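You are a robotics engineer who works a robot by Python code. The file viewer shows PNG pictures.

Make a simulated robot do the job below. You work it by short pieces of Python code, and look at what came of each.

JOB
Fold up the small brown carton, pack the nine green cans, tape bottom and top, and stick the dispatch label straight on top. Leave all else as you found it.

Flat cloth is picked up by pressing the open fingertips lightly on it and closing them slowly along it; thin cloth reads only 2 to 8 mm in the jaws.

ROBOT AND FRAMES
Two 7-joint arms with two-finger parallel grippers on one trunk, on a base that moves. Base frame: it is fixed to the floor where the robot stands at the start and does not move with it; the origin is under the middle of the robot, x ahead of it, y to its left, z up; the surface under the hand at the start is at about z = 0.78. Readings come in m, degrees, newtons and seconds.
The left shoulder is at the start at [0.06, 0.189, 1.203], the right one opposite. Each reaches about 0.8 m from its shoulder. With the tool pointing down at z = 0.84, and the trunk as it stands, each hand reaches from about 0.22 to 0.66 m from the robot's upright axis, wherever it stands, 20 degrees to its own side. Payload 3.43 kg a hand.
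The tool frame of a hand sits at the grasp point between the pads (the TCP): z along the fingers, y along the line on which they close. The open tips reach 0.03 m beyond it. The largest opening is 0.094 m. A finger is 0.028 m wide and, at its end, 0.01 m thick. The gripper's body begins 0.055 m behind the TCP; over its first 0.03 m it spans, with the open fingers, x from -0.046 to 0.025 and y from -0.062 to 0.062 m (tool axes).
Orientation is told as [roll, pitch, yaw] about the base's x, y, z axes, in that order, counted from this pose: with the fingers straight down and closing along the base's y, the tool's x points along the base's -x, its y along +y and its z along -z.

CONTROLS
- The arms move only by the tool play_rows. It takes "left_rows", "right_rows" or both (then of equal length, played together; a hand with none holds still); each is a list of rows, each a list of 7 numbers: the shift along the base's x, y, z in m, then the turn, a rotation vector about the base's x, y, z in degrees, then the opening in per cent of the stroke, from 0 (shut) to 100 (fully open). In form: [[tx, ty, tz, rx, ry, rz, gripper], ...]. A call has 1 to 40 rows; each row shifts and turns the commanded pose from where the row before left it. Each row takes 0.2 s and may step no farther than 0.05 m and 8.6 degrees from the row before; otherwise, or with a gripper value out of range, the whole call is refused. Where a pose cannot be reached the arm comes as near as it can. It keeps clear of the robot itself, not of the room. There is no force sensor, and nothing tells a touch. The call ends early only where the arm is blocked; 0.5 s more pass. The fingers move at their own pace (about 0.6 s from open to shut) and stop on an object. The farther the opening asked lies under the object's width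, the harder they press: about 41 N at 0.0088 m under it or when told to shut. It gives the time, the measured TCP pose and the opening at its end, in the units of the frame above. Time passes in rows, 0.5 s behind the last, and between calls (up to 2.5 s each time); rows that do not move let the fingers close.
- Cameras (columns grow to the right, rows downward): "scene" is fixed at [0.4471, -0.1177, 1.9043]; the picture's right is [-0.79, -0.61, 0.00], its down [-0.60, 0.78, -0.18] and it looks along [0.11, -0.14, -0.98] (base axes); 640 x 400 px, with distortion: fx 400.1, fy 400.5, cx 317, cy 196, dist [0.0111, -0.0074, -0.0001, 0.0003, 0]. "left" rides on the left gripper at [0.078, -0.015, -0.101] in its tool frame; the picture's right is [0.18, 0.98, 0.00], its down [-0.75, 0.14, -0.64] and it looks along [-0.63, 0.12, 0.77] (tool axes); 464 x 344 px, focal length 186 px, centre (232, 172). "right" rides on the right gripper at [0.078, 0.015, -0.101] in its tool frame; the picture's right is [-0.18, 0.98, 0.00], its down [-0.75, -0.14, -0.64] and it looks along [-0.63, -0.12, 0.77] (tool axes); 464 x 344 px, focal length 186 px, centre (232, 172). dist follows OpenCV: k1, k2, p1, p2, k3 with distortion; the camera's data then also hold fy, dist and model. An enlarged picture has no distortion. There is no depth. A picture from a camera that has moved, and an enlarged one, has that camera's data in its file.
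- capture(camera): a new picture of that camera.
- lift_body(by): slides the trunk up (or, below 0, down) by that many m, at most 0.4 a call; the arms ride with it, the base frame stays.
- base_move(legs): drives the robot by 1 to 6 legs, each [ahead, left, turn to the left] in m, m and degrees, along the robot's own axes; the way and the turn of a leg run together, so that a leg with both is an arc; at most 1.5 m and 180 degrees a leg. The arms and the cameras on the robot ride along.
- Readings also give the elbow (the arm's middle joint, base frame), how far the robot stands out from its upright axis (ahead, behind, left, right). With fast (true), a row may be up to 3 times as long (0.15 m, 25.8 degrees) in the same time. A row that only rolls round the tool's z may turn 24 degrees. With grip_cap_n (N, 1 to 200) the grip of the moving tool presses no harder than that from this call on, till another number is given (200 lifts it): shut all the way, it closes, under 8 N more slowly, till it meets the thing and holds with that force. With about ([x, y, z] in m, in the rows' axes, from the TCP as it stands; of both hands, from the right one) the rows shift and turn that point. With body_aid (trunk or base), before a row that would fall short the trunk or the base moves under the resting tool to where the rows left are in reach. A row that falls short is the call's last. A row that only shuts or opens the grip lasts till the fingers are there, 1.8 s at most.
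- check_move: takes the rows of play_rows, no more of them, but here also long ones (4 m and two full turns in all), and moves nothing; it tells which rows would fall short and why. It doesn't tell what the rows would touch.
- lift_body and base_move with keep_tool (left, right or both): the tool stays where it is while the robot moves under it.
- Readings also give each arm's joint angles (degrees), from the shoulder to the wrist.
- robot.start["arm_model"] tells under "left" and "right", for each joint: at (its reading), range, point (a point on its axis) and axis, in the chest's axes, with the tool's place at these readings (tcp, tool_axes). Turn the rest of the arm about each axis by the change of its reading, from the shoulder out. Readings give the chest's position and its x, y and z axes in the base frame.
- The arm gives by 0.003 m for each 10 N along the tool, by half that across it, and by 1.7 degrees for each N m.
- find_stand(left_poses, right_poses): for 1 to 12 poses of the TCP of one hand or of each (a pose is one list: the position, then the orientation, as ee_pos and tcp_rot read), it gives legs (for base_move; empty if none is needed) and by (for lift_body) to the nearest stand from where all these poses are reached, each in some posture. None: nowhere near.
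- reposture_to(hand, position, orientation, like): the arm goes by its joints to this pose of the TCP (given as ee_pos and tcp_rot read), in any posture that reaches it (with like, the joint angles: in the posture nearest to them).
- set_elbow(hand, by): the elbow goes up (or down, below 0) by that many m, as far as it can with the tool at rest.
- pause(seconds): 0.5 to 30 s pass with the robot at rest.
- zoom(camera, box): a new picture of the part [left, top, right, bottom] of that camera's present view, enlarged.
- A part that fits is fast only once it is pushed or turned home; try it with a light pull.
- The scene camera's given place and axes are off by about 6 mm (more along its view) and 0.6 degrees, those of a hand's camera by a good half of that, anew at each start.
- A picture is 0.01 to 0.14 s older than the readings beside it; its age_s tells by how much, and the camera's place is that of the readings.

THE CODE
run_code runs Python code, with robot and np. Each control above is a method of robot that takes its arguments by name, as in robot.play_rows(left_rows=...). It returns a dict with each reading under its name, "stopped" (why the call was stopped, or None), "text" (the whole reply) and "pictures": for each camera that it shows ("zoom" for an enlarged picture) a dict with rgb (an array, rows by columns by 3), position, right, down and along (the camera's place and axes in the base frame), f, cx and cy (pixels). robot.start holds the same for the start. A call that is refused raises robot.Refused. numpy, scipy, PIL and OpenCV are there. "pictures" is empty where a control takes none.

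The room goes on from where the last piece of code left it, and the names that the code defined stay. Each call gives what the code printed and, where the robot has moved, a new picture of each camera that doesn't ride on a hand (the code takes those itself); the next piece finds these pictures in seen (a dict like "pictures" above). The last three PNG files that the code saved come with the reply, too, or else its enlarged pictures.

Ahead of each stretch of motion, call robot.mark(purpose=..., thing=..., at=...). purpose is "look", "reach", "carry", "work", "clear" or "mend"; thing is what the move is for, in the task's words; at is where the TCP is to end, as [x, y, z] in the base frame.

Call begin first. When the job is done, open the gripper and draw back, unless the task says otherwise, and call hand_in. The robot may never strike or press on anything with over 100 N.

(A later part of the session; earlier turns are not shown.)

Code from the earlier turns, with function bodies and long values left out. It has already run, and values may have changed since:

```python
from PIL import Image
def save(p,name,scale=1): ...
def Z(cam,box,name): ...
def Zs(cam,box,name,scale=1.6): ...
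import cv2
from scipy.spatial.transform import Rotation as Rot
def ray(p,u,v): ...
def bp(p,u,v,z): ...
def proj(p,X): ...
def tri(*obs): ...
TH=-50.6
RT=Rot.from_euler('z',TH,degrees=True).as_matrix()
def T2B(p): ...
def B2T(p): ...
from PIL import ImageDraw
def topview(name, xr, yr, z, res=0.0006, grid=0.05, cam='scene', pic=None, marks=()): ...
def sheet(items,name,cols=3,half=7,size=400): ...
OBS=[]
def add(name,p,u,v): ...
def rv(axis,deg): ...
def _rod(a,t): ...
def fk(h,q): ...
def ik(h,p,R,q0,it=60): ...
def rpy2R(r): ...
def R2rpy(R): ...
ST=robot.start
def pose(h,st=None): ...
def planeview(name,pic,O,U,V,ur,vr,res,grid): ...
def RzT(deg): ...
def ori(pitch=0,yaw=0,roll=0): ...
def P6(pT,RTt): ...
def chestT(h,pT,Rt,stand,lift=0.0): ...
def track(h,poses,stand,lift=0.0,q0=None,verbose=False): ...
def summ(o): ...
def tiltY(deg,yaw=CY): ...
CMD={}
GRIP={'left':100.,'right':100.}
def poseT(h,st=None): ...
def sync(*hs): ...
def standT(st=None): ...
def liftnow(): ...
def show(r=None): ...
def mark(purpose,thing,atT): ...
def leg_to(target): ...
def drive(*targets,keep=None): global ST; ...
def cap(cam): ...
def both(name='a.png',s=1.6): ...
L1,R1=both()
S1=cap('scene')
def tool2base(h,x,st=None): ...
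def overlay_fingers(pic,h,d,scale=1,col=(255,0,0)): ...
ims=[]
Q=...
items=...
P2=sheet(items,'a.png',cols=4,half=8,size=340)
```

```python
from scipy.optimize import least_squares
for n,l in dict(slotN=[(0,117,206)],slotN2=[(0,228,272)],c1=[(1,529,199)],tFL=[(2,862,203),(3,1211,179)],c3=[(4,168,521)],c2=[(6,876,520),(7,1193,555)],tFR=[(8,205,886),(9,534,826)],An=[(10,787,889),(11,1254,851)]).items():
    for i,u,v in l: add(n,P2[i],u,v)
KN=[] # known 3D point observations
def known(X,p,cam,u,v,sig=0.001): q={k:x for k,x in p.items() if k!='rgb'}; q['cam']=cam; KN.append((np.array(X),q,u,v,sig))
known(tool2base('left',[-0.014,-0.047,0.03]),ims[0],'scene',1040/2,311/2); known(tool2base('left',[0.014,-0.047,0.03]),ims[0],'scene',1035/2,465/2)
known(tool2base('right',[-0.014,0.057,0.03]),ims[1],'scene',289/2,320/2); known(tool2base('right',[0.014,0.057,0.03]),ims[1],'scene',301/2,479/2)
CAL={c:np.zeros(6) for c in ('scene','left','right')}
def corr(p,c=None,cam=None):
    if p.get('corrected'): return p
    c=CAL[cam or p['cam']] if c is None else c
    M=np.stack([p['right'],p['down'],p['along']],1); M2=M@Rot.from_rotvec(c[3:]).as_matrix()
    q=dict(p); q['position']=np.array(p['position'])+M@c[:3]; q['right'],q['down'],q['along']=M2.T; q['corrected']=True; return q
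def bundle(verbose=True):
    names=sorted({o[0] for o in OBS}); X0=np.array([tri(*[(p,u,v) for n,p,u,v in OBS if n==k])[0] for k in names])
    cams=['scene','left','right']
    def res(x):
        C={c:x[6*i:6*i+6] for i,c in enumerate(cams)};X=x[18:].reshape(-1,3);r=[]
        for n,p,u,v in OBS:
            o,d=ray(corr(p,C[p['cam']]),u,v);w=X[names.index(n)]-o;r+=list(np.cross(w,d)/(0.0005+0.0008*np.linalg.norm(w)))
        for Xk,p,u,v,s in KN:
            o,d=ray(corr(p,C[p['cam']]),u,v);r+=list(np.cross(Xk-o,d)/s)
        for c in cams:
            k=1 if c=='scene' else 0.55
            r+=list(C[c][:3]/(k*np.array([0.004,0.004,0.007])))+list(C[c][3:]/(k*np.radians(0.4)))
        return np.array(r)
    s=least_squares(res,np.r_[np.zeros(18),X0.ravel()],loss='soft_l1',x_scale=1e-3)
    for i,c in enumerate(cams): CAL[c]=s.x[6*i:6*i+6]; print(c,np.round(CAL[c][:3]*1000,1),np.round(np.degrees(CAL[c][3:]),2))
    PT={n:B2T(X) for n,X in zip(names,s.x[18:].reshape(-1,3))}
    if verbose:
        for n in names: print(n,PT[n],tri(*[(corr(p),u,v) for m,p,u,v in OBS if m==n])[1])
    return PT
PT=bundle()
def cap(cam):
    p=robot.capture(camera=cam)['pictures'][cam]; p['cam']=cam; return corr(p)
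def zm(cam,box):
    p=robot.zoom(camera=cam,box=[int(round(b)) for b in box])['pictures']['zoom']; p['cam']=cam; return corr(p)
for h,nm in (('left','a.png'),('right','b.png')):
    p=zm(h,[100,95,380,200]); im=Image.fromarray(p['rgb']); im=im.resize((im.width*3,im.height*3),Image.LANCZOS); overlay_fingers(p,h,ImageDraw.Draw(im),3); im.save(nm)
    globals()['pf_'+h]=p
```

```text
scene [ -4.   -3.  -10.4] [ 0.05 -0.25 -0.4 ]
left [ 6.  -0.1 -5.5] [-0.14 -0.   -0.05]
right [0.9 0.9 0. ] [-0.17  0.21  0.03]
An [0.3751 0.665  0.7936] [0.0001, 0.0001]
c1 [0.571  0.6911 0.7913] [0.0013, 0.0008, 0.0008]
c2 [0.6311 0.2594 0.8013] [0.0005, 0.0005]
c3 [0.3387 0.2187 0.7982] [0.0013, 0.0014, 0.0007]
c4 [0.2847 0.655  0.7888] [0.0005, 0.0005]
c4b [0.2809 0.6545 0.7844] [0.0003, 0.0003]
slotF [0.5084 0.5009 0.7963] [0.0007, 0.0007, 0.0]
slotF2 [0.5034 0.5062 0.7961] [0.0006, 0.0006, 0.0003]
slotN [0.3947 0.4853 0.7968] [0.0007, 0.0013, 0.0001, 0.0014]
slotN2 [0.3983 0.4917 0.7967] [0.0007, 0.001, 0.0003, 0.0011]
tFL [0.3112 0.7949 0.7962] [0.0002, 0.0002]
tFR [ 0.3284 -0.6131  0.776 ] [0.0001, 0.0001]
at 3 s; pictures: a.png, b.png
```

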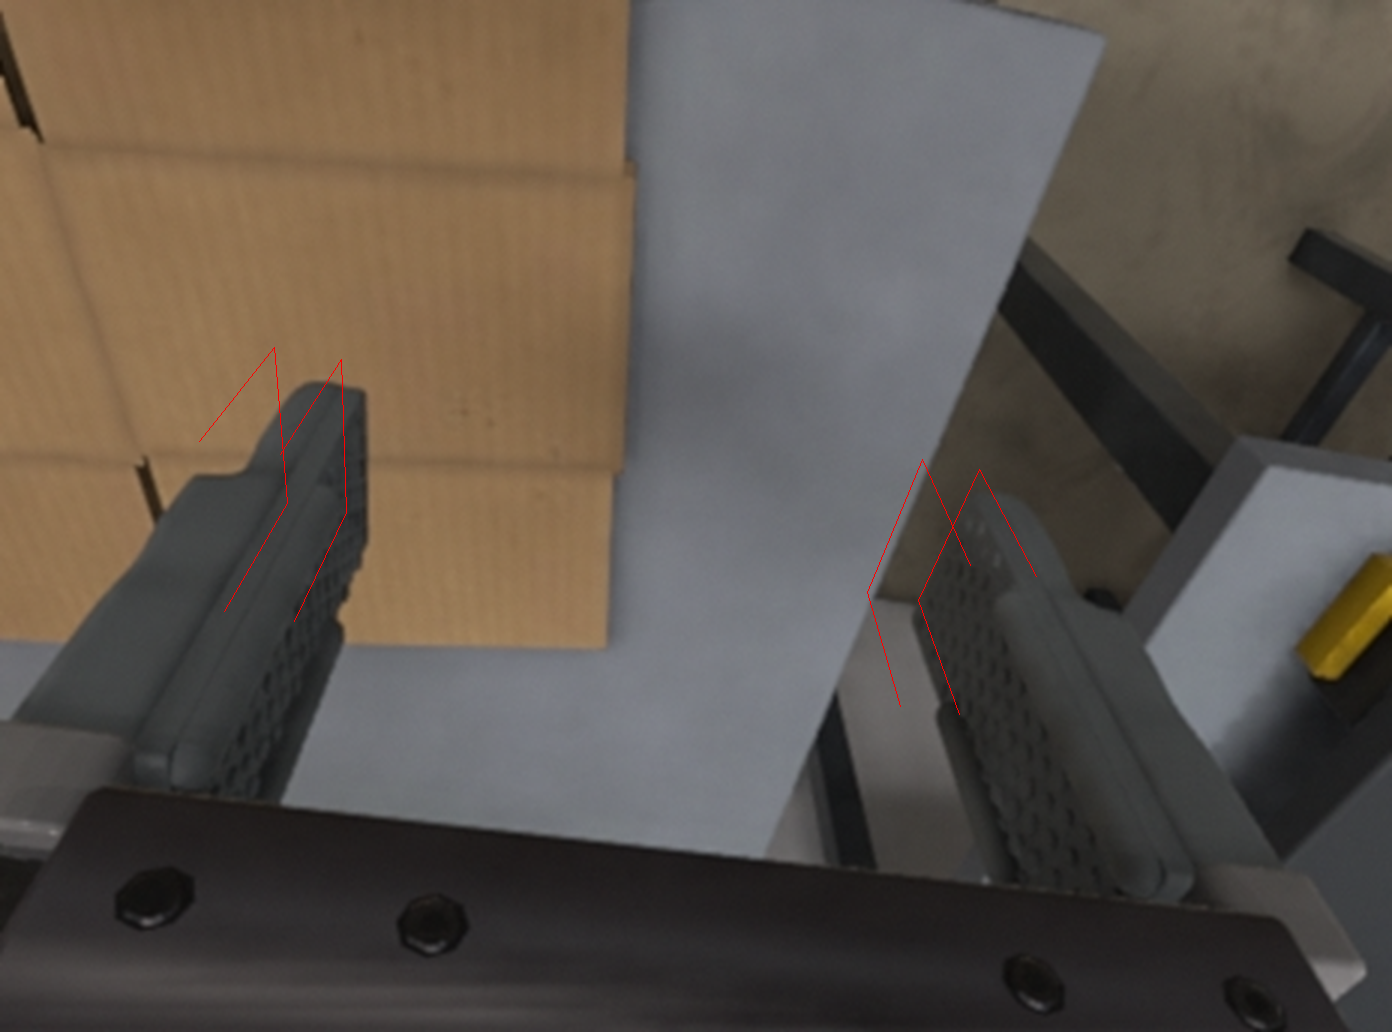

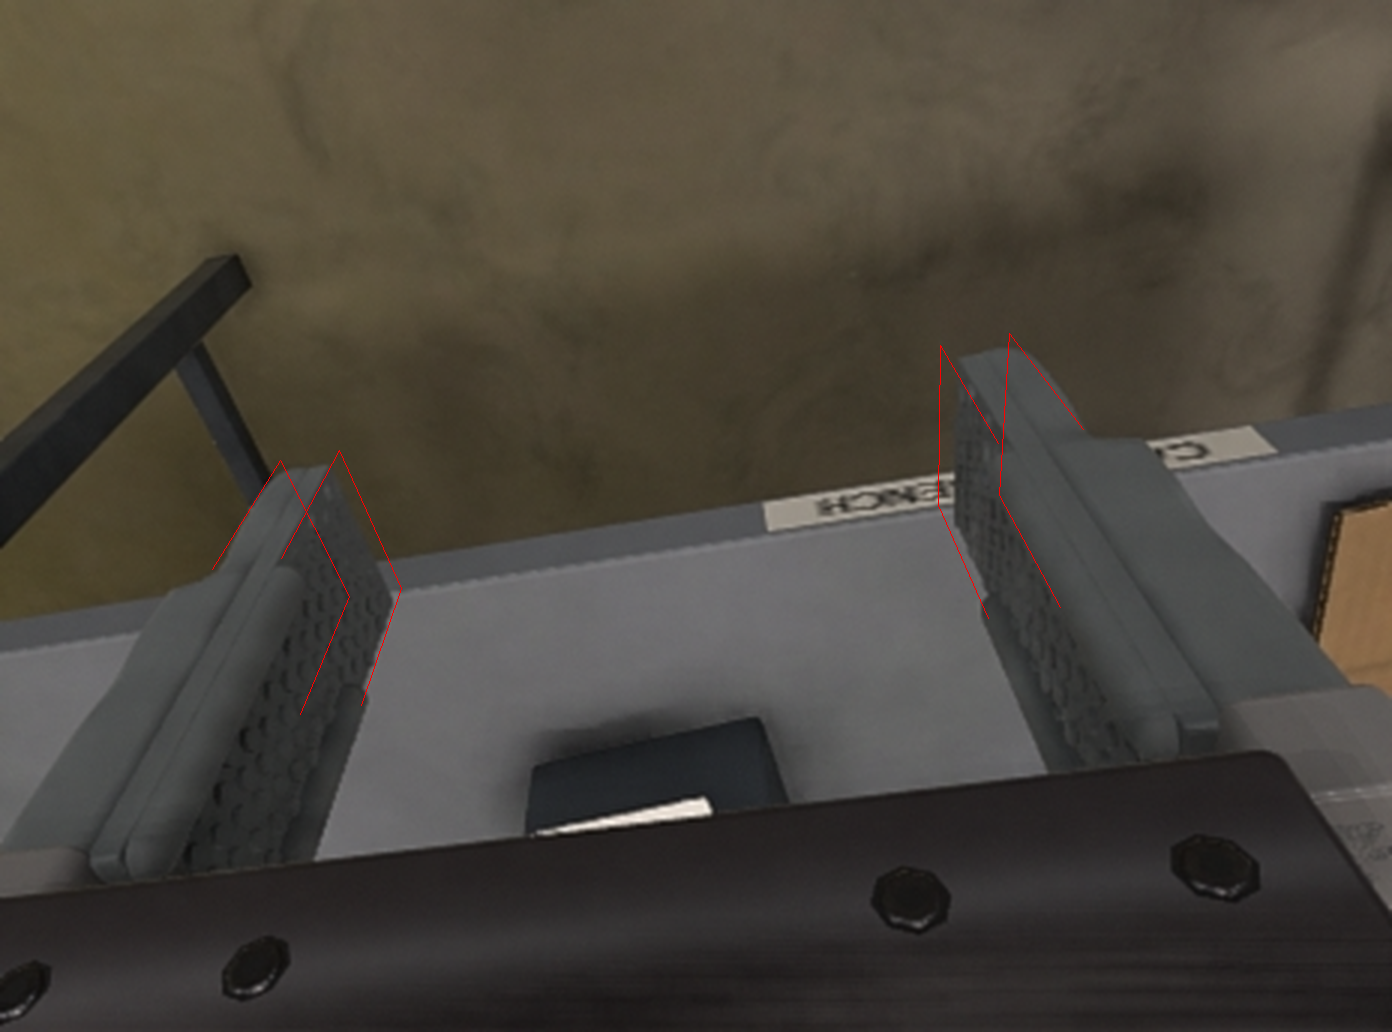

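```python
for h,p,l in (('left',pf_left,[((0.014,-0.047),(366,380)),((-0.014,-0.047),(368,541)),((0.014,0.047),(968,483)),((-0.014,0.047),(911,612))]),
              ('right',pf_right,[((0.014,-0.047),(327,456)),((-0.014,-0.047),(393,603)),((0.014,0.047),(957,350)),((-0.014,0.047),(955,528))])):
    old=CAL[h].copy(); CAL[h]=np.zeros(6); raw=robot.zoom(camera=h,box=[100,95,380,200])['pictures']['zoom']; CAL[h]=old
    for (x,y),(u,v) in l: known(tool2base(h,[x,y,0.03]),raw,h,u/3,v/3,0.0008)
n0=sum(1 for o in OBS[:20])
EP=[0]*20+[1]*(len(OBS)-20); print(len(OBS),[o[0] for o in OBS[18:23]])
def bundle(verbose=True,drift=0.005):
    names=sorted({o[0] for o in OBS}); X0=np.array([tri(*[(p,u,v) for n,p,u,v in OBS if n==k])[0] for k in names])
    cams=['scene','left','right']; ctr=np.array([0.32,0.35,0])
    def mv(o,d,b): Rz=RzT(np.degrees(b[2])); return Rz@(o-ctr)+ctr+np.array([b[0],b[1],0]),Rz@d
    def res(x):
        C={c:x[6*i:6*i+6] for i,c in enumerate(cams)};b=x[18:21];X=x[21:].reshape(-1,3);r=[]
        for (n,p,u,v),ep in zip(OBS,EP):
            o,d=ray(corr(p,C[p['cam']]),u,v)
            if ep==1 and p['cam']!='scene': o,d=mv(o,d,b)
            w=X[names.index(n)]-o;r+=list(np.cross(w,d)/((0.0005+0.0008*np.linalg.norm(w))*(3 if n[0]=='t' else 1)))
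        for Xk,p,u,v,s in KN:
            o,d=ray(corr(p,C[p['cam']]),u,v)
            if p['cam']=='scene': Xk=mv(Xk,d,b)[0]
            r+=list(np.cross(Xk-o,d)/s)
        for c in cams:
            k=1 if c=='scene' else 0.55
            r+=list(C[c][:3]/(k*np.array([0.004,0.004,0.007])))+list(C[c][3:]/(k*np.radians(0.4)))
        r+=list(b/drift)
        return np.array(r)
    s=least_squares(res,np.r_[np.zeros(21),X0.ravel()],x_scale=1e-3)
    print('cost',s.cost,'drift',s.x[18:21],B2T([*s.x[18:20],0]))
    for i,c in enumerate(cams): CAL[c]=s.x[6*i:6*i+6]; print(c,np.round(CAL[c][:3]*1000,1),np.round(np.degrees(CAL[c][3:]),2))
    PT={n:B2T(X) for n,X in zip(names,s.x[21:].reshape(-1,3))}
    if verbose:
        for n in names: print(n,PT[n],tri(*[(corr(p),u,v) for m,p,u,v in OBS if m==n])[1])
    return PT
PT=bundle(drift=1e-5);PT=bundle()
```

```text
32 ['c1', 'c1', 'slotN', 'slotN2', 'c1']
cost 44.69360423331563 drift [-0.  0. -0.] [-0. -0.  0.]
scene [-9.5 -1.1 -9.6] [ 0.15  0.08 -0.46]
left [-0.2 -5.1 -0.1] [-0.4   0.35  0.05]
right [ 0.4 -1.9  5.5] [-0.17  0.29  0.02]
An [0.3746 0.6611 0.7966] [0.0005, 0.0005]
c1 [0.5709 0.6881 0.7875] [0.0024, 0.0009, 0.0019]
c2 [0.6326 0.258  0.7938] [0.0008, 0.0008]
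c3 [0.3396 0.2183 0.7928] [0.0007, 0.0008, 0.0006]
c4 [0.286  0.6521 0.7859] [0.0006, 0.0006]
c4b [0.2823 0.6517 0.7817] [0.0007, 0.0007]
slotF [0.5089 0.5001 0.7912] [0.0008, 0.0009, 0.0001]
slotF2 [0.504  0.5054 0.791 ] [0.0009, 0.0009, 0.0003]
slotN [0.3956 0.4837 0.7927] [0.0012, 0.0012, 0.0004, 0.0019]
slotN2 [0.3991 0.4902 0.7925] [0.0014, 0.001, 0.0006, 0.0015]
tFL [0.3121 0.7841 0.8068] [0.0019, 0.0019]
tFR [ 0.3315 -0.621   0.7667] [0.003, 0.003]
cost 38.36616755609828 drift [-0.0026  0.0016 -0.0032] [-0.0029 -0.001   0.    ]
scene [-7.6 -0.6 -9.2] [-0.02  0.09 -0.35]
left [-0.4 -5.   0.1] [-0.31  0.41  0.13]
right [-0.2 -1.7  4.8] [-0.11  0.52 -0.12]
An [0.3716 0.6589 0.7983] [0.0012, 0.0012]
c1 [0.5665 0.6851 0.7894] [0.0011, 0.0011, 0.0014]
c2 [0.6282 0.2557 0.7931] [0.0012, 0.0012]
c3 [0.336  0.2183 0.7925] [0.0005, 0.0006, 0.0007]
c4 [0.2834 0.6492 0.7891] [0.0009, 0.0009]
c4b [0.2797 0.6487 0.7849] [0.0011, 0.0011]
slotF [0.5052 0.4987 0.7926] [0.0002, 0.0004, 0.0003]
slotF2 [0.5003 0.504  0.7925] [0.0003, 0.0003, 0.0002]
slotN [0.3921 0.4826 0.7944] [0.0013, 0.0009, 0.001, 0.003]
slotN2 [0.3956 0.4889 0.7942] [0.0014, 0.0007, 0.0006, 0.0025]
tFL [0.3097 0.7788 0.8147] [0.0008, 0.0008]
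tFR [ 0.3264 -0.621   0.7671] [0.0066, 0.0066]
at 3 s; pictures: 098_zoom.png, 099_zoom.png
```

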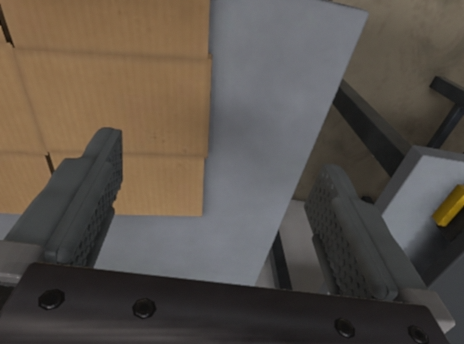

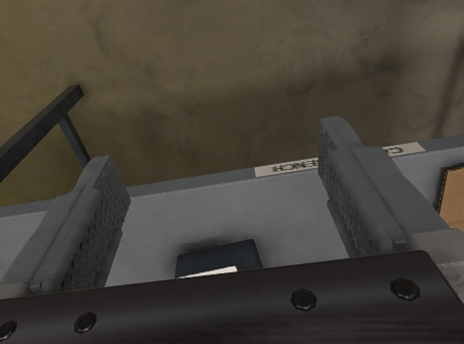

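```python
def bundle(verbose=True,sp=0.0015,sr=0.12,flat=('tFL','tFR')):
    names=sorted({o[0] for o in OBS}); X0=np.array([tri(*[(p,u,v) for n,p,u,v in OBS if n==k])[0] for k in names])
    cams=['scene','left','right']
    keys=sorted({tuple(np.round(p['position'],3)) for n,p,u,v in OBS if p['cam']!='scene'})
    nk=len(keys)
    def res(x):
        C={c:x[6*i:6*i+6] for i,c in enumerate(cams)};B=x[18:18+6*nk].reshape(-1,6);X=x[18+6*nk:].reshape(-1,3);r=[]
        for n,p,u,v in OBS:
            c=C[p['cam']]
            if p['cam']!='scene': c=c+B[keys.index(tuple(np.round(p['position'],3)))]
            o,d=ray(corr(p,c),u,v)
            w=X[names.index(n)]-o;r+=list(np.cross(w,d)/((0.0002+0.0005*np.linalg.norm(w))*(4 if n[0]=='t' else 1)))
        for Xk,p,u,v,s in KN:
            o,d=ray(corr(p,C[p['cam']]),u,v)
            r+=list(np.cross(Xk-o,d)/(0.002 if p['cam']=='scene' else s))
        for c in cams:
            k=1 if c=='scene' else 0.55
            r+=list(C[c][:3]/(k*np.array([0.004,0.004,0.007])))+list(C[c][3:]/(k*np.radians(0.4)))
        r+=list((B[:,:3]/sp).ravel())+list((B[:,3:]/np.radians(sr)).ravel())
        r+=[(X[names.index(n)][2]-0.779)/0.003 for n in flat]
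        return np.array(r)
    s=least_squares(res,np.r_[np.zeros(18+6*nk),X0.ravel()],x_scale=1e-3)
    print('cost',s.cost); print(np.round(s.x[18:18+6*nk].reshape(-1,6)*[1e3,1e3,1e3,57.3,57.3,57.3],2))
    for i,c in enumerate(cams): CAL[c]=s.x[6*i:6*i+6]; print(c,np.round(CAL[c][:3]*1000,1),np.round(np.degrees(CAL[c][3:]),2))
    PT={n:B2T(X) for n,X in zip(names,s.x[18+6*nk:].reshape(-1,3))}
    if verbose:
        for n in names: print(n,PT[n])
    return PT
PT=bundle()
def topview(name,xr,yr,z,res=0.0006,grid=0.05,cam='scene',pic=None):
    xs=np.arange(xr[1],xr[0],-res); ys=np.arange(yr[1],yr[0],-res)
    YY,XX=np.meshgrid(ys,xs); P=T2B(np.stack([XX.ravel(),YY.ravel(),np.full(XX.size,z)],1))
    if pic is None:
        full=cap(cam); uv=proj(full,P[::37]); H,W=full['rgb'].shape[:2]
        pic=zm(cam,[max(0,uv[:,0].min()-2),max(0,uv[:,1].min()-2),min(W,uv[:,0].max()+3),min(H,uv[:,1].max()+3)])
    uv=proj(pic,P).astype(np.float32)
    im=cv2.remap(pic['rgb'],uv[:,0].reshape(XX.shape)-.5,uv[:,1].reshape(XX.shape)-.5,cv2.INTER_CUBIC)
    im=Image.fromarray(im); d=ImageDraw.Draw(im,'RGBA')
    if grid:
        for x in np.arange(np.ceil(xr[0]/grid)*grid,xr[1],grid):
            r=(xr[1]-x)/res; d.line([(0,r),(im.width,r)],fill=(0,255,255,60)); d.text((2,r),'%.2f'%x,fill=(255,255,0,255))
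        for y in np.arange(np.ceil(yr[0]/grid)*grid,yr[1],grid):
            c=(yr[1]-y)/res; d.line([(c,0),(c,im.height)],fill=(0,255,255,60)); d.text((c+2,2),'%.2f'%y,fill=(255,255,0,255))
    im.save(name); return pic
topview('a.png',(0.26,0.66),(0.12,0.72),0.79,res=0.0005,grid=0.02);
```

```text
cost 24.168555058742832
[[ 0.41  0.11 -1.1  -0.01  0.   -0.02]
 [-0.01  0.63  0.05 -0.05  0.04  0.01]
 [ 0.66  1.14  0.02 -0.05  0.04 -0.04]
 [ 2.86  0.05  0.21 -0.02  0.11  0.05]]
scene [-3.6 -0.7 -5.9] [ 0.12 -0.16 -0.23]
left [-0.3 -4.4  0.6] [-0.06  0.27  0.11]
right [ 0.8 -1.8  5.7] [-0.09  0.14 -0.15]
An [0.3759 0.6643 0.7852]
c1 [0.5714 0.6904 0.7839]
c2 [0.6333 0.2572 0.7888]
c3 [0.3395 0.2187 0.7914]
c4 [0.2863 0.6525 0.7846]
c4b [0.2826 0.6521 0.7803]
slotF [0.5091 0.4999 0.7899]
slotF2 [0.5042 0.5052 0.7897]
slotN [0.3957 0.4847 0.7902]
slotN2 [0.3992 0.4912 0.79  ]
tFL [0.312  0.7986 0.779 ]
tFR [ 0.3266 -0.6065  0.7779]
at 3 s; pictures: a.png
```

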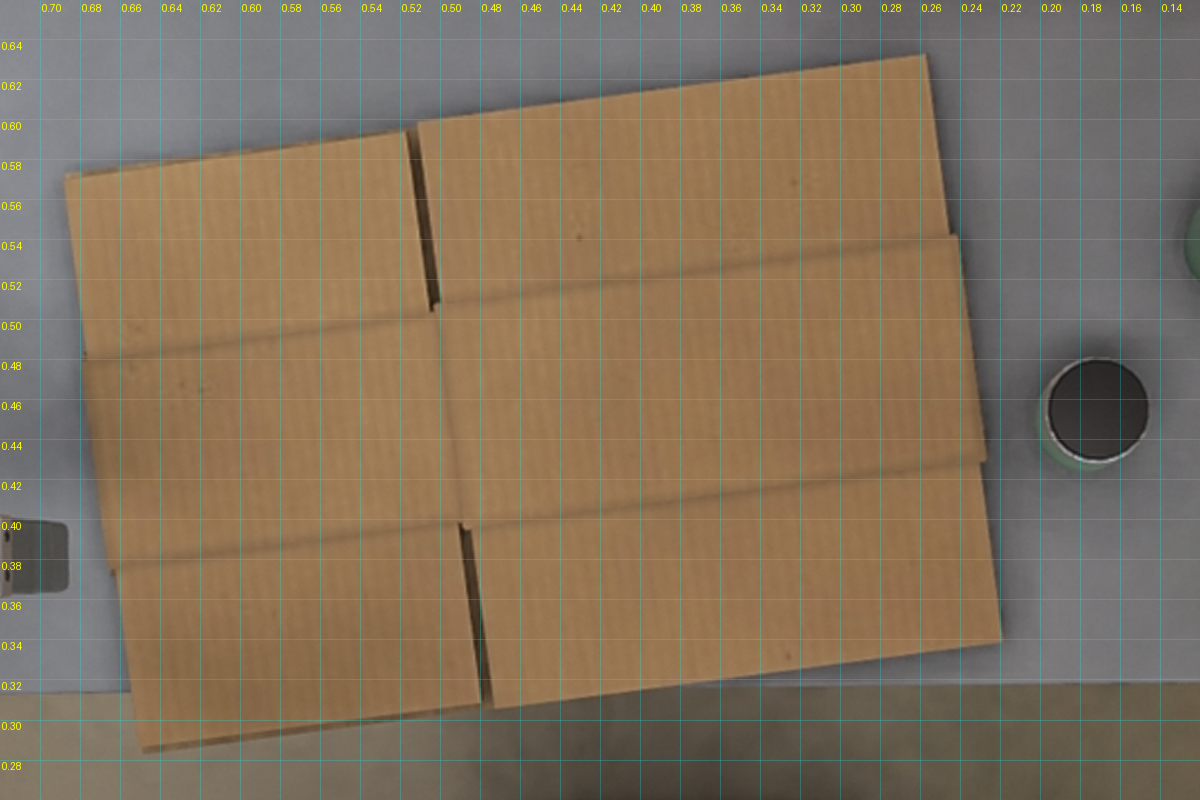

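```python
ZT=0.778
def boxpts(lo,hi,n=0.008):
    g=[np.linspace(a,b,max(2,int(np.ceil((b-a)/n))+1)) for a,b in zip(lo,hi)]
    G=np.stack(np.meshgrid(*g,indexing='ij'),-1).reshape(-1,3)
    m=np.any((np.abs(G-lo)<1e-9)|(np.abs(G-hi)<1e-9),1); return G[m]
def cylpts(r,z0,z1):
    a=np.linspace(0,2*np.pi,24,endpoint=False); return np.array([[r*np.cos(t),r*np.sin(t),z] for t in a for z in np.linspace(z0,z1,int(abs(z1-z0)/0.012)+2)])
def handparts(h,w):
    s=-1 if h=='left' else 1; a=w/2; A=np.array
    fin=np.vstack([boxpts(A([-.014,a,0]),A([.014,a+.01,.03]),.005),boxpts(A([-.014,-a-.01,0]),A([.014,-a,.03]),.005),boxpts(A([-.015,a,-.055]),A([.015,a+.016,0])),boxpts(A([-.015,-a-.016,-.055]),A([.015,-a,0]))])
    body=np.vstack([boxpts(A([-.025,-.058,-.112]),A([.025,.058,-.055])),boxpts(A([-.046,-.02,-.128]),A([-.025,.02,-.078])),cylpts(.042,-.112,-.245)])
    cam=np.vstack([boxpts(A([.068,s*.017-.02,-.135]),A([.112,s*.017+.02,-.088])),boxpts(A([.04,s*.012-.01,-.135]),A([.07,s*.012+.01,-.112]))])
    return dict(fin=fin,body=body,cam=cam)
CANS={'a':(0.451,0.178),'b':(0.534,0.095),'c':(0.776,0.636),'d':(0.978,0.25),'e':(0.972,0.13),'f':(1.015,0.026),'g':(0.865,0.146),'h':(0.878,0.046),'i':(0.817,-0.037)}
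def d_can(P,c,r=0.025,H=0.102):
    dr=np.hypot(P[:,0]-c[0],P[:,1]-c[1])-r; dz=P[:,2]-(ZT+H); return np.where((dr>0)&(dz>0),np.hypot(dr,dz),np.maximum(dr,dz)).min()
def d_box(P,c,R,half):
    q=np.abs((P-c)@R)-half; return (np.linalg.norm(np.maximum(q,0),axis=1)+np.minimum(q.max(1),0)).min()
def d_table(P): return d_box(P,np.array([0.695,0.096,ZT-0.015]),np.eye(3),np.array([0.38,0.703,0.015]))
def world(h,p,R,g):
    return {k:v@R.T+p for k,v in handparts(h,0.094*g/100).items()}
def clear(h,path,obs=None,cans=True):
    out={}
    for i,(p,R,g) in enumerate(path):
        for k,P in world(h,p,R,g).items():
            D={'table':d_table(P)}
            if cans: D.update({'can'+n:d_can(P,c) for n,c in CANS.items()})
            for n,f in (obs or {}).items(): D[n]=f(P,i)
            for n,d in D.items():
                if d<0.03 and d<out.get((k,n),(9,))[0]: out[(k,n)]=(round(float(d),4),i)
    return out
def handgap(pl,pr):
    from scipy.spatial import cKDTree
    best=(9,0)
    for i,(a,b) in enumerate(zip(pl,pr)):
        A=np.vstack(list(world('left',*a).values()));B=np.vstack(list(world('right',*b).values()))
        best=min(best,(round(float(cKDTree(A).query(B)[0].min()),4),i))
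    return best
def ang(Ra,Rb): return np.degrees(np.linalg.norm(Rot.from_matrix(Rb@Ra.T).as_rotvec()))
def seg(a,b,n,ease=False):
    out=[];r=Rot.from_matrix(b[1]@a[1].T).as_rotvec()
    for i in range(1,n+1):
        s=i/n
        if ease: s=0.5*s+0.5*(3*s*s-2*s**3)
        out.append((a[0]+(np.array(b[0])-a[0])*s,Rot.from_rotvec(r*s).as_matrix()@a[1],a[2]+(b[2]-a[2])*s))
    return out
def cur(h): return (CMD[h][0].copy(),CMD[h][1].copy(),GRIP[h])
def path(h,wps,v=0.04,w=7.5,start=None,smooth=0):
    """wps: (p,R,g[,n]); None keeps the last value"""
    a=start or cur(h);a0=a;out=[]
    for wp in wps:
        b=(a[0] if wp[0] is None else np.array(wp[0],float),a[1] if wp[1] is None else wp[1],a[2] if wp[2] is None else wp[2])
        n=wp[3] if len(wp)>3 else max(1,int(np.ceil(max(np.linalg.norm(b[0]-a[0])/v,ang(a[1],b[1])/w))))
        out+=seg(a,b,n);a=b
    for _ in range(smooth):
        P=[a0[0]]+[o[0] for o in out]
        out=[((P[i]+2*P[i+1]+P[i+2])/4 if i<len(out)-1 else P[i+1],o[1],o[2]) for i,o in enumerate(out)]
    return out
def rows(h,pth):
    p,R=CMD[h];out=[]
    for q,S,g in pth:
        out.append([float(x) for x in np.r_[T2B(q-p),T2B(np.degrees(Rot.from_matrix(S@R.T).as_rotvec())),np.clip(g,0,100)]]);p,R=q,S
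    return out
def pad(L,Rr):
    if L and Rr:
        n=max(len(L),len(Rr)); L=L+[L[-1]]*(n-len(L)); Rr=Rr+[Rr[-1]]*(n-len(Rr))
    return L,Rr
def chk(L=None,R=None):
    L,R=pad(L,R);kw={}
    n=len(L or R);k=int(np.ceil(n/40)); idx=list(range(n-1,-1,-k))[::-1]
    if L: kw['left_rows']=rows('left',[L[i] for i in idx])
    if R: kw['right_rows']=rows('right',[R[i] for i in idx])
    try: print('check(%d/%d):'%(n,k),robot.check_move(**kw)['text'])
    except robot.Refused as e: print('refused',e)
def go(L=None,R=None,quiet=False,**opt):
    global ST
    L,R=pad(L,R);n=len(L or R)
    for i in range(0,n,40):
        kw=dict(opt)
        if L: kw['left_rows']=rows('left',L[i:i+40])
        if R: kw['right_rows']=rows('right',R[i:i+40])
        ST=robot.play_rows(**kw)
        for h,pp in (('left',L),('right',R)):
            if pp: e=pp[i:i+40][-1]; CMD[h]=(e[0].copy(),e[1].copy()); GRIP[h]=e[2]
        if ST['stopped']: print('STOPPED',ST['text']); break
    if not quiet: show()
    return ST['stopped']
def at(R,tool_pt,P): return np.array(P,float)-R@np.array(tool_pt,float)
CY=7.5; wv=RzT(CY)[:,0]; uv_=RzT(CY)[:,1]; zv=np.array([0,0,1.])
A0=np.array([0.428,0.674,ZT]); C0=np.array([0.486,0.234,ZT])
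RL=ori(0,CY-90); RR=tiltY(12,CY)@ori(0,CY)
pL=at(RL,[-0.014,0,0.03],A0+0.008*uv_); pR=at(RR,[0,-0.047,0.03],C0+0.02*wv-0.006*uv_+0.004*zv)
print(pL,pR)
Lp=path('left',[(pL+[0,0,0.12],ori(0,CY-60),75,9),(pL+[0,0,0.04],RL,64,6)],smooth=1)
Rp=path('right',[(pR+[-0.03,-0.02,0.16],RR,100,11),(pR+[0,0,0.04],RR,100,4)],smooth=2)
Rp2=path('right',[(pR,RR,100,4)],start=Rp[-1])
print(clear('left',Lp),clear('right',Rp+Rp2)); chk(Lp,Rp+Rp2)
```

```text
[0.4251 0.6958 0.808 ] [0.5014 0.2701 0.8211]
{} {('fin', 'cana'): (0.0169, 12), ('body', 'cana'): (0.0144, 18), ('fin', 'table'): (0.0019, 18)}
check(19/1): every row is in reach
at 3 s; pictures: scene
```

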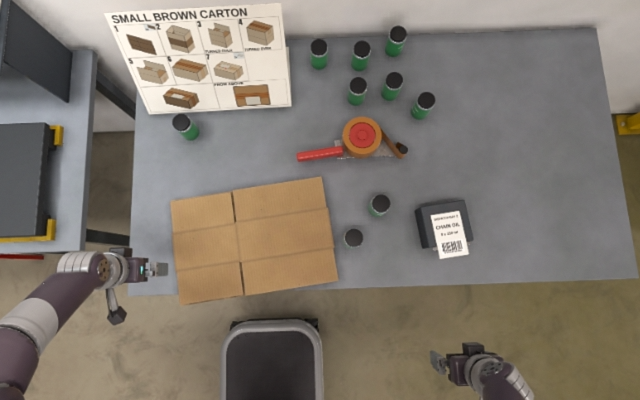

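```python
mark('reach','small brown carton',pR)
go(Lp,Rp)
L2,R2=both()
topview('b.png',(0.26,0.66),(0.12,0.80),0.79,res=0.0006,grid=0.02);
```

```text
t 8.0 stopped None stand [-0.0668  0.4686  0.3   ] lift -0.001
L [0.4249 0.6956 0.849 ] dev mm [-0.2 -0.2  1. ] deg [ 0.1 -0.1 -0. ] w 0.06 q [  4  55  23  78   0  23 -87]
R [0.4971 0.2702 0.8609] dev mm [-4.4  0.1 -0.2] deg [-0.2 -0.   0.1] w 0.094 q [  6  68  15  57  17  44 -26]
at 8 s; pictures: scene, a.png, b.png
```

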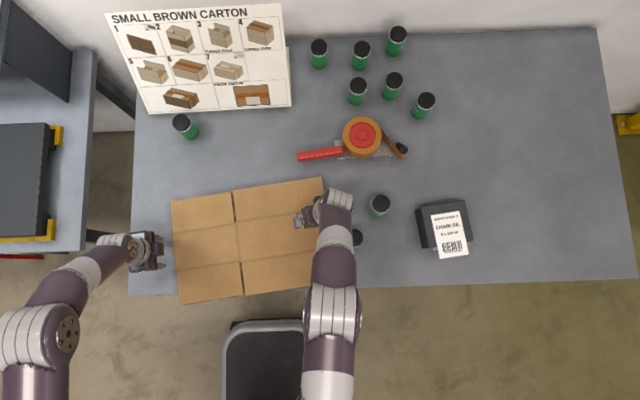

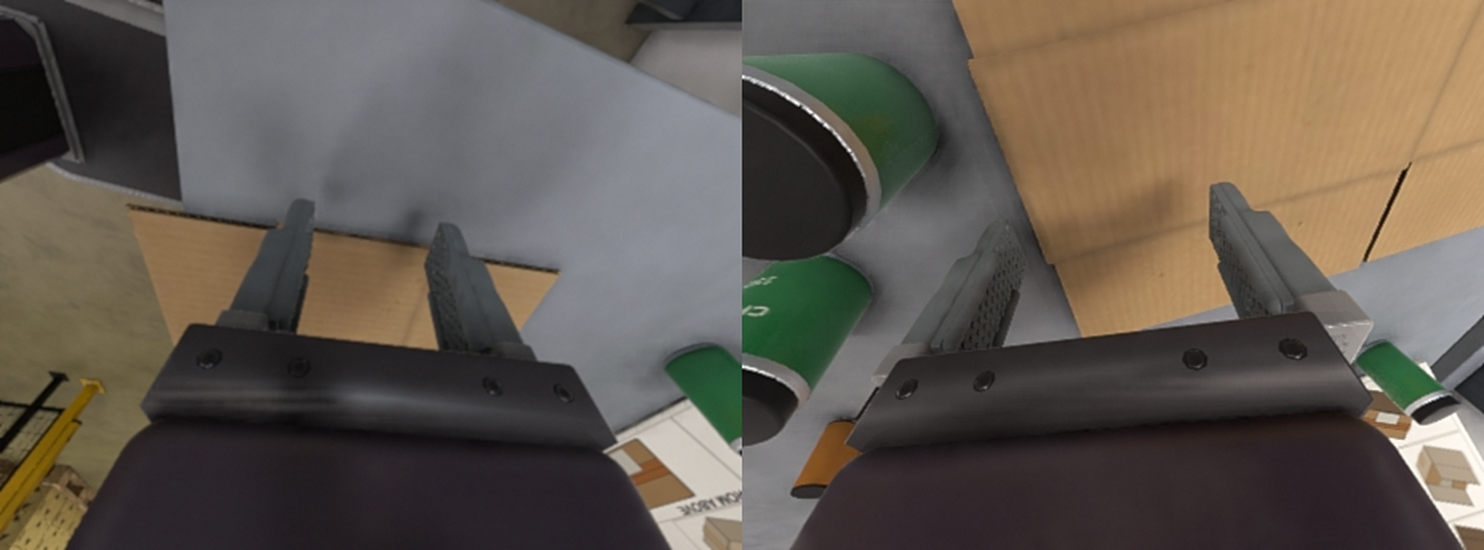

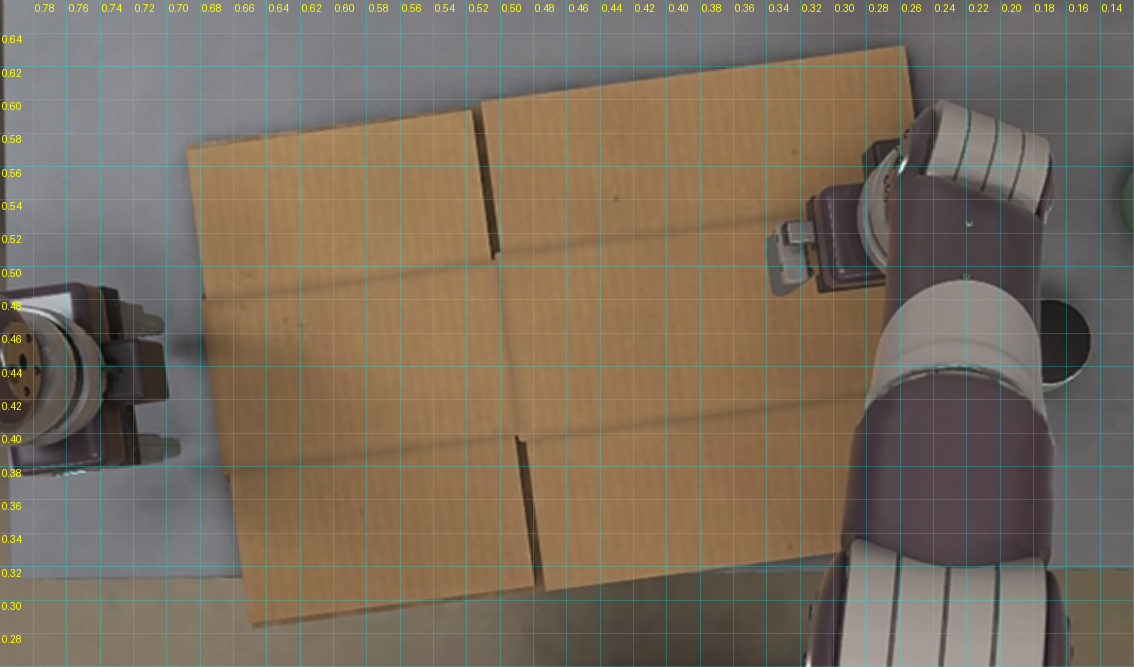

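```python
def sheet2(items,name,**kw):
    its=[(c,*proj(cap(c),T2B(P))[0]) for c,P in items]
    global cap
    pics=sheet([(c,u,v) for c,u,v in its],name,**kw); return pics
```

```text
at 8 s; pictures: none, as the robot has not moved
```

```python
def sheet2(items,name,**kw):
    return sheet([(c,*proj(cap(c),T2B(P))[0]) for c,P in items],name,**kw)
Cn=[0.429,0.229,0.79];Cf=[0.542,0.244,0.79]
P3=sheet2([('left',PT['c4']),('left',PT['c1']),('right',PT['slotF']),('right',Cn),('right',Cf),('right',[0.599,0.511,0.79]),('scene',[0.599,0.511,0.79])],'a.png',cols=4,half=8,size=340)
topview('b.png',(0.36,0.58),(0.14,0.36),0.79,res=0.0003,grid=0.01,cam='right');
```

```text
at 8 s; pictures: a.png, b.png
```

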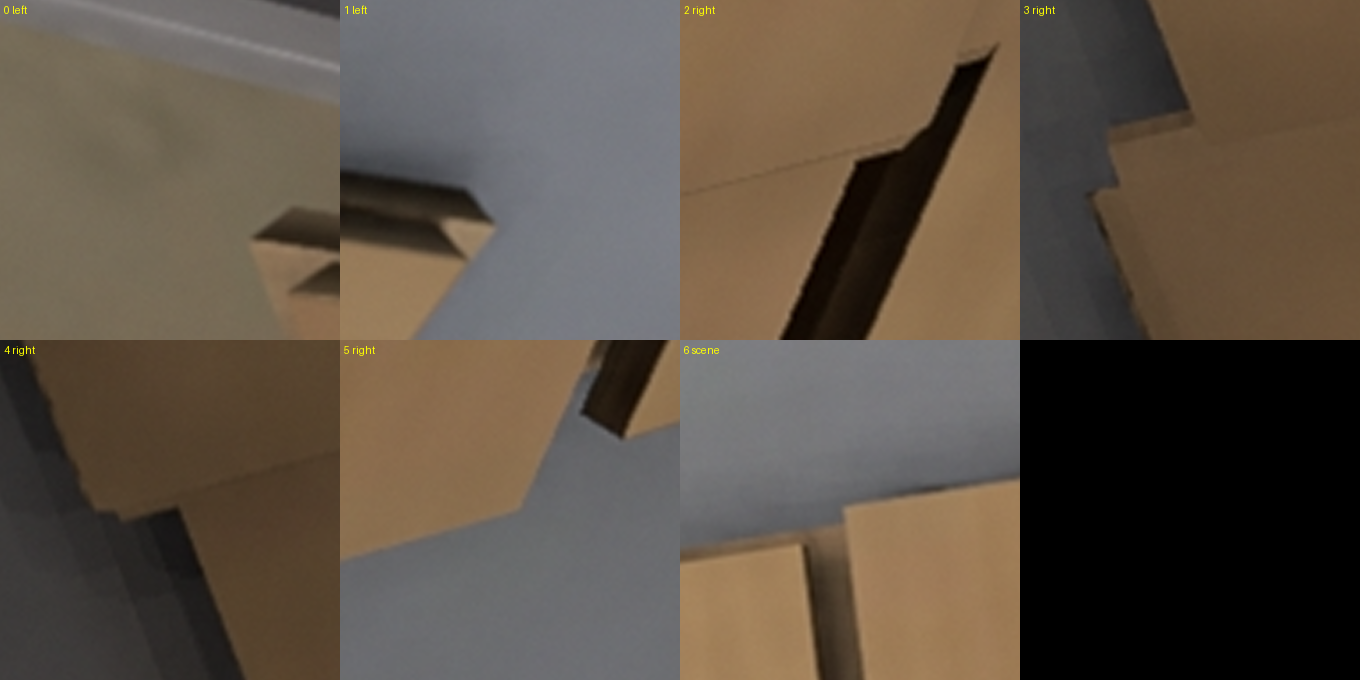

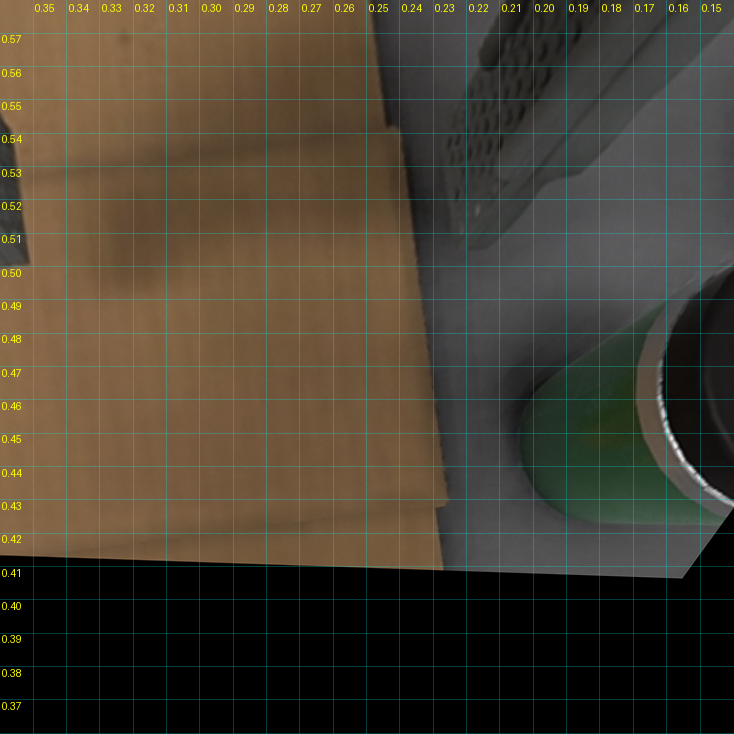

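```python
for n,l in dict(c4=[(0,288,293)],c4b=[(0,251,239)],c1=[(1,469,261)],slotF=[(2,857,160)],slotF2=[(2,998,43)],sFo=[(5,520,510),(6,844,507)],sFo2=[(5,624,439),(6,803,544)]).items():
    for i,u,v in l: add(n,P3[i],u,v)
PT=bundle()
```

```text
cost 29.701990125024388
[[ 0.34  0.3  -1.14 -0.01 -0.01 -0.01]
 [ 0.2   0.51 -0.24 -0.04  0.06 -0.  ]
 [ 0.    1.03  0.63 -0.04  0.03 -0.03]
 [ 0.16  0.53  0.44 -0.01 -0.    0.01]
 [ 1.68  0.38  0.6  -0.03  0.07  0.02]
 [-0.92 -1.81 -2.65  0.05 -0.04  0.02]]
scene [-4.2 -0.3 -4.1] [ 0.12 -0.07 -0.19]
left [-0.1 -4.3 -0.4] [-0.03  0.14  0.11]
right [ 0.8 -1.8  5.7] [-0.12  0.16 -0.11]
An [0.3761 0.6623 0.786 ]
c1 [0.5706 0.6879 0.7857]
c2 [0.6319 0.2561 0.7916]
c3 [0.3393 0.2181 0.7926]
c4 [0.287  0.6505 0.7856]
c4b [0.2831 0.6499 0.7815]
sFo [0.5987 0.5098 0.7918]
sFo2 [0.5937 0.5152 0.7918]
slotF [0.5087 0.498  0.7917]
slotF2 [0.5034 0.5033 0.7916]
slotN [0.3955 0.483  0.7919]
slotN2 [0.399  0.4894 0.7917]
tFL [0.3124 0.7968 0.779 ]
tFR [ 0.3262 -0.6064  0.778 ]
at 8 s; pictures: none, as the robot has not moved
```

```python
mark('work','small brown carton',pR+0.02*uv_)
pL1=pL+[0,0,-0.001]
Lp=path('left',[(pL1+[0,0,0.008],None,None,2),(pL1,None,None,2)])
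Rp=path('right',[(pR+[0,0,0.008],None,None,2),(pR,None,None,2),(pR+0.016*uv_,None,None,3),(pR+0.020*uv_+0.003*zv,None,None,2)])
go(Lp,Rp)
L2,R2=both()
topview('b.png',(0.26,0.66),(0.12,0.80),0.79,res=0.0006,grid=0.02);
```

```text
t 10.1 stopped None stand [-0.0668  0.4686  0.3   ] lift 0.001
L [0.4241 0.697  0.8104] dev mm [-1.   1.2  3.4] deg [0.1 0.  0. ] w 0.0601 q [  4  62  23  73   0  21 -87]
R [0.4973 0.2889 0.8239] dev mm [-1.5 -1.  -0.2] deg [-0.4 -0.1  0.3] w 0.094 q [  4  74  14  53  17  42 -25]
at 10 s; pictures: scene, a.png, b.png
```

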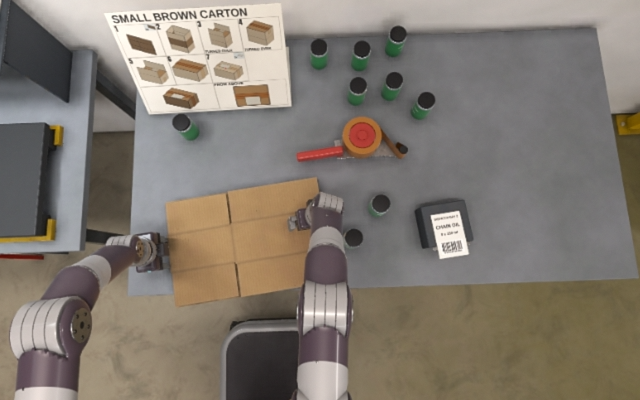

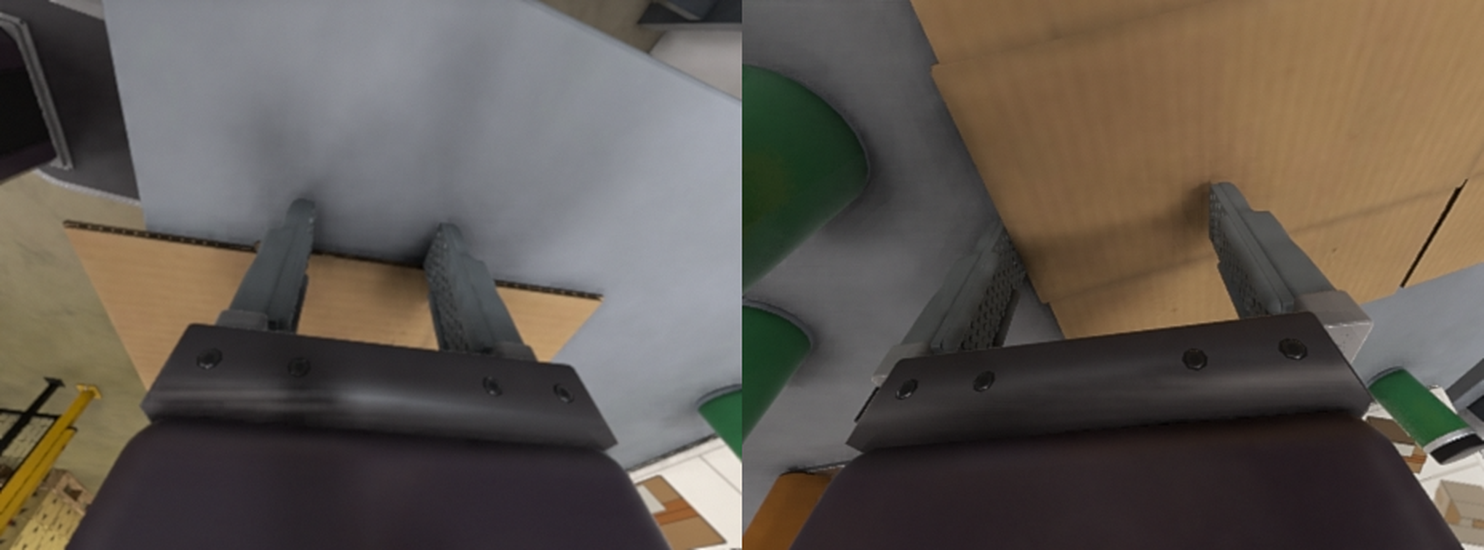

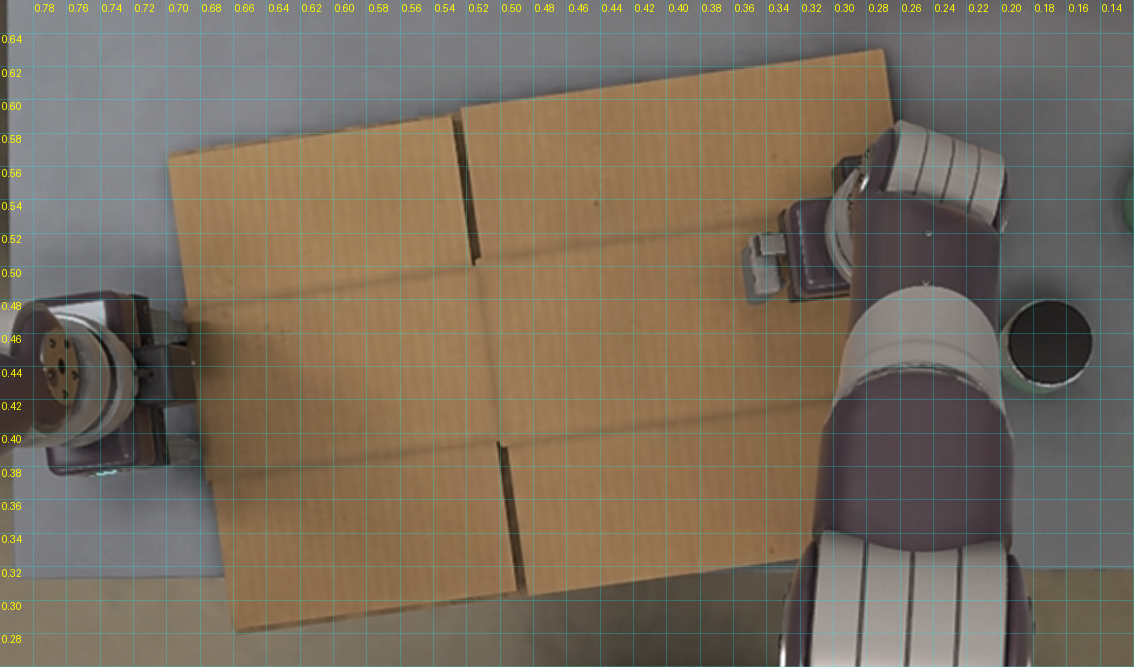

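```python
mark('work','small brown carton',pR+0.027*uv_+0.025*zv)
Rp=path('right',[(pR+0.024*uv_+0.010*zv,None,None,2),(pR+0.028*uv_+0.025*zv,None,None,3)])
go(None,Rp)
L2,R2=both()
topview('b.png',(0.26,0.66),(0.12,0.80),0.79,res=0.0006,grid=0.02);
```

```text
t 11.6 stopped None stand [-0.0667  0.4685  0.3   ] lift 0.001
L [0.424  0.6985 0.8101] dev mm [-1.1  2.7  3.1] deg [0.6 0.1 0.3] w 0.0601 q [  5  62  23  73  -1  21 -86]
R [0.4987 0.2927 0.8489] dev mm [ 0.9 -5.1  2.8] deg [-1.4 -0.3  0.3] w 0.0941 q [  3  69  15  57  16  42 -23]
at 12 s; pictures: scene, a.png, b.png
```

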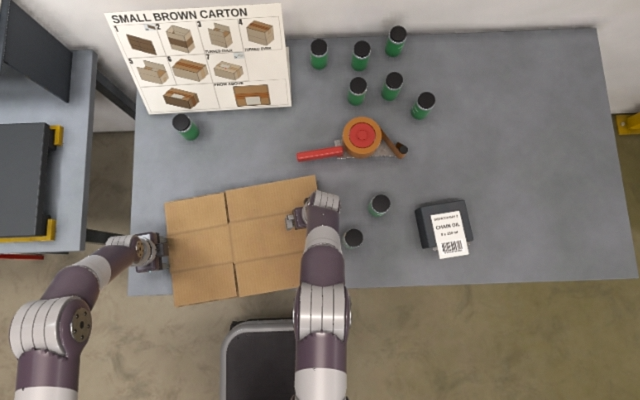

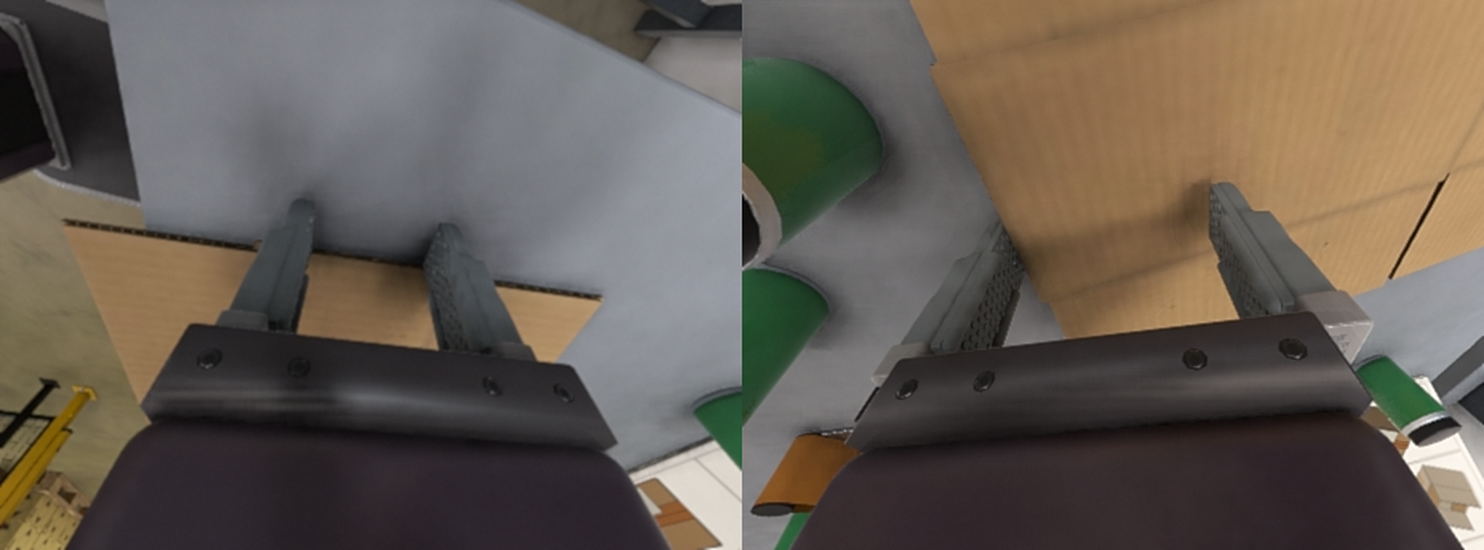

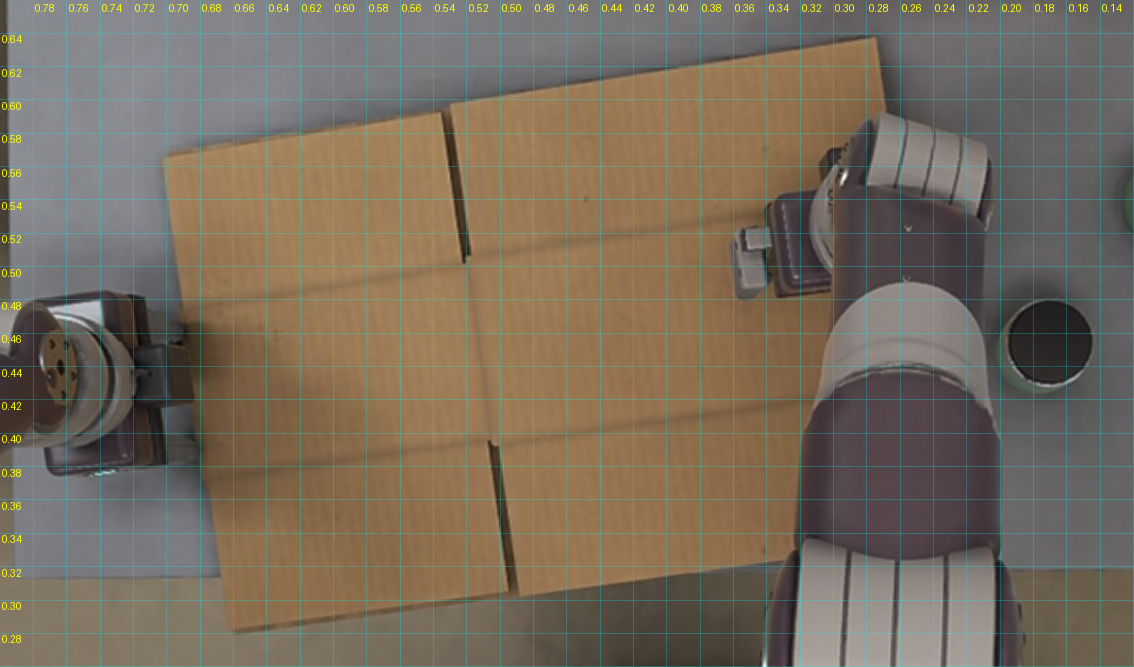

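```python
P4=sheet2([('right',[0.505,0.513,0.81]),('scene',[0.505,0.513,0.81]),('right',[0.595,0.526,0.81]),('scene',[0.595,0.526,0.81]),('left',[0.283,0.663,0.785]),('left',[0.566,0.70,0.785]),('right',[0.425,0.245,0.818]),('scene',[0.305,0.495,0.81])],'a.png',cols=4,half=12,size=340)
```

```text
at 12 s; pictures: a.png
```

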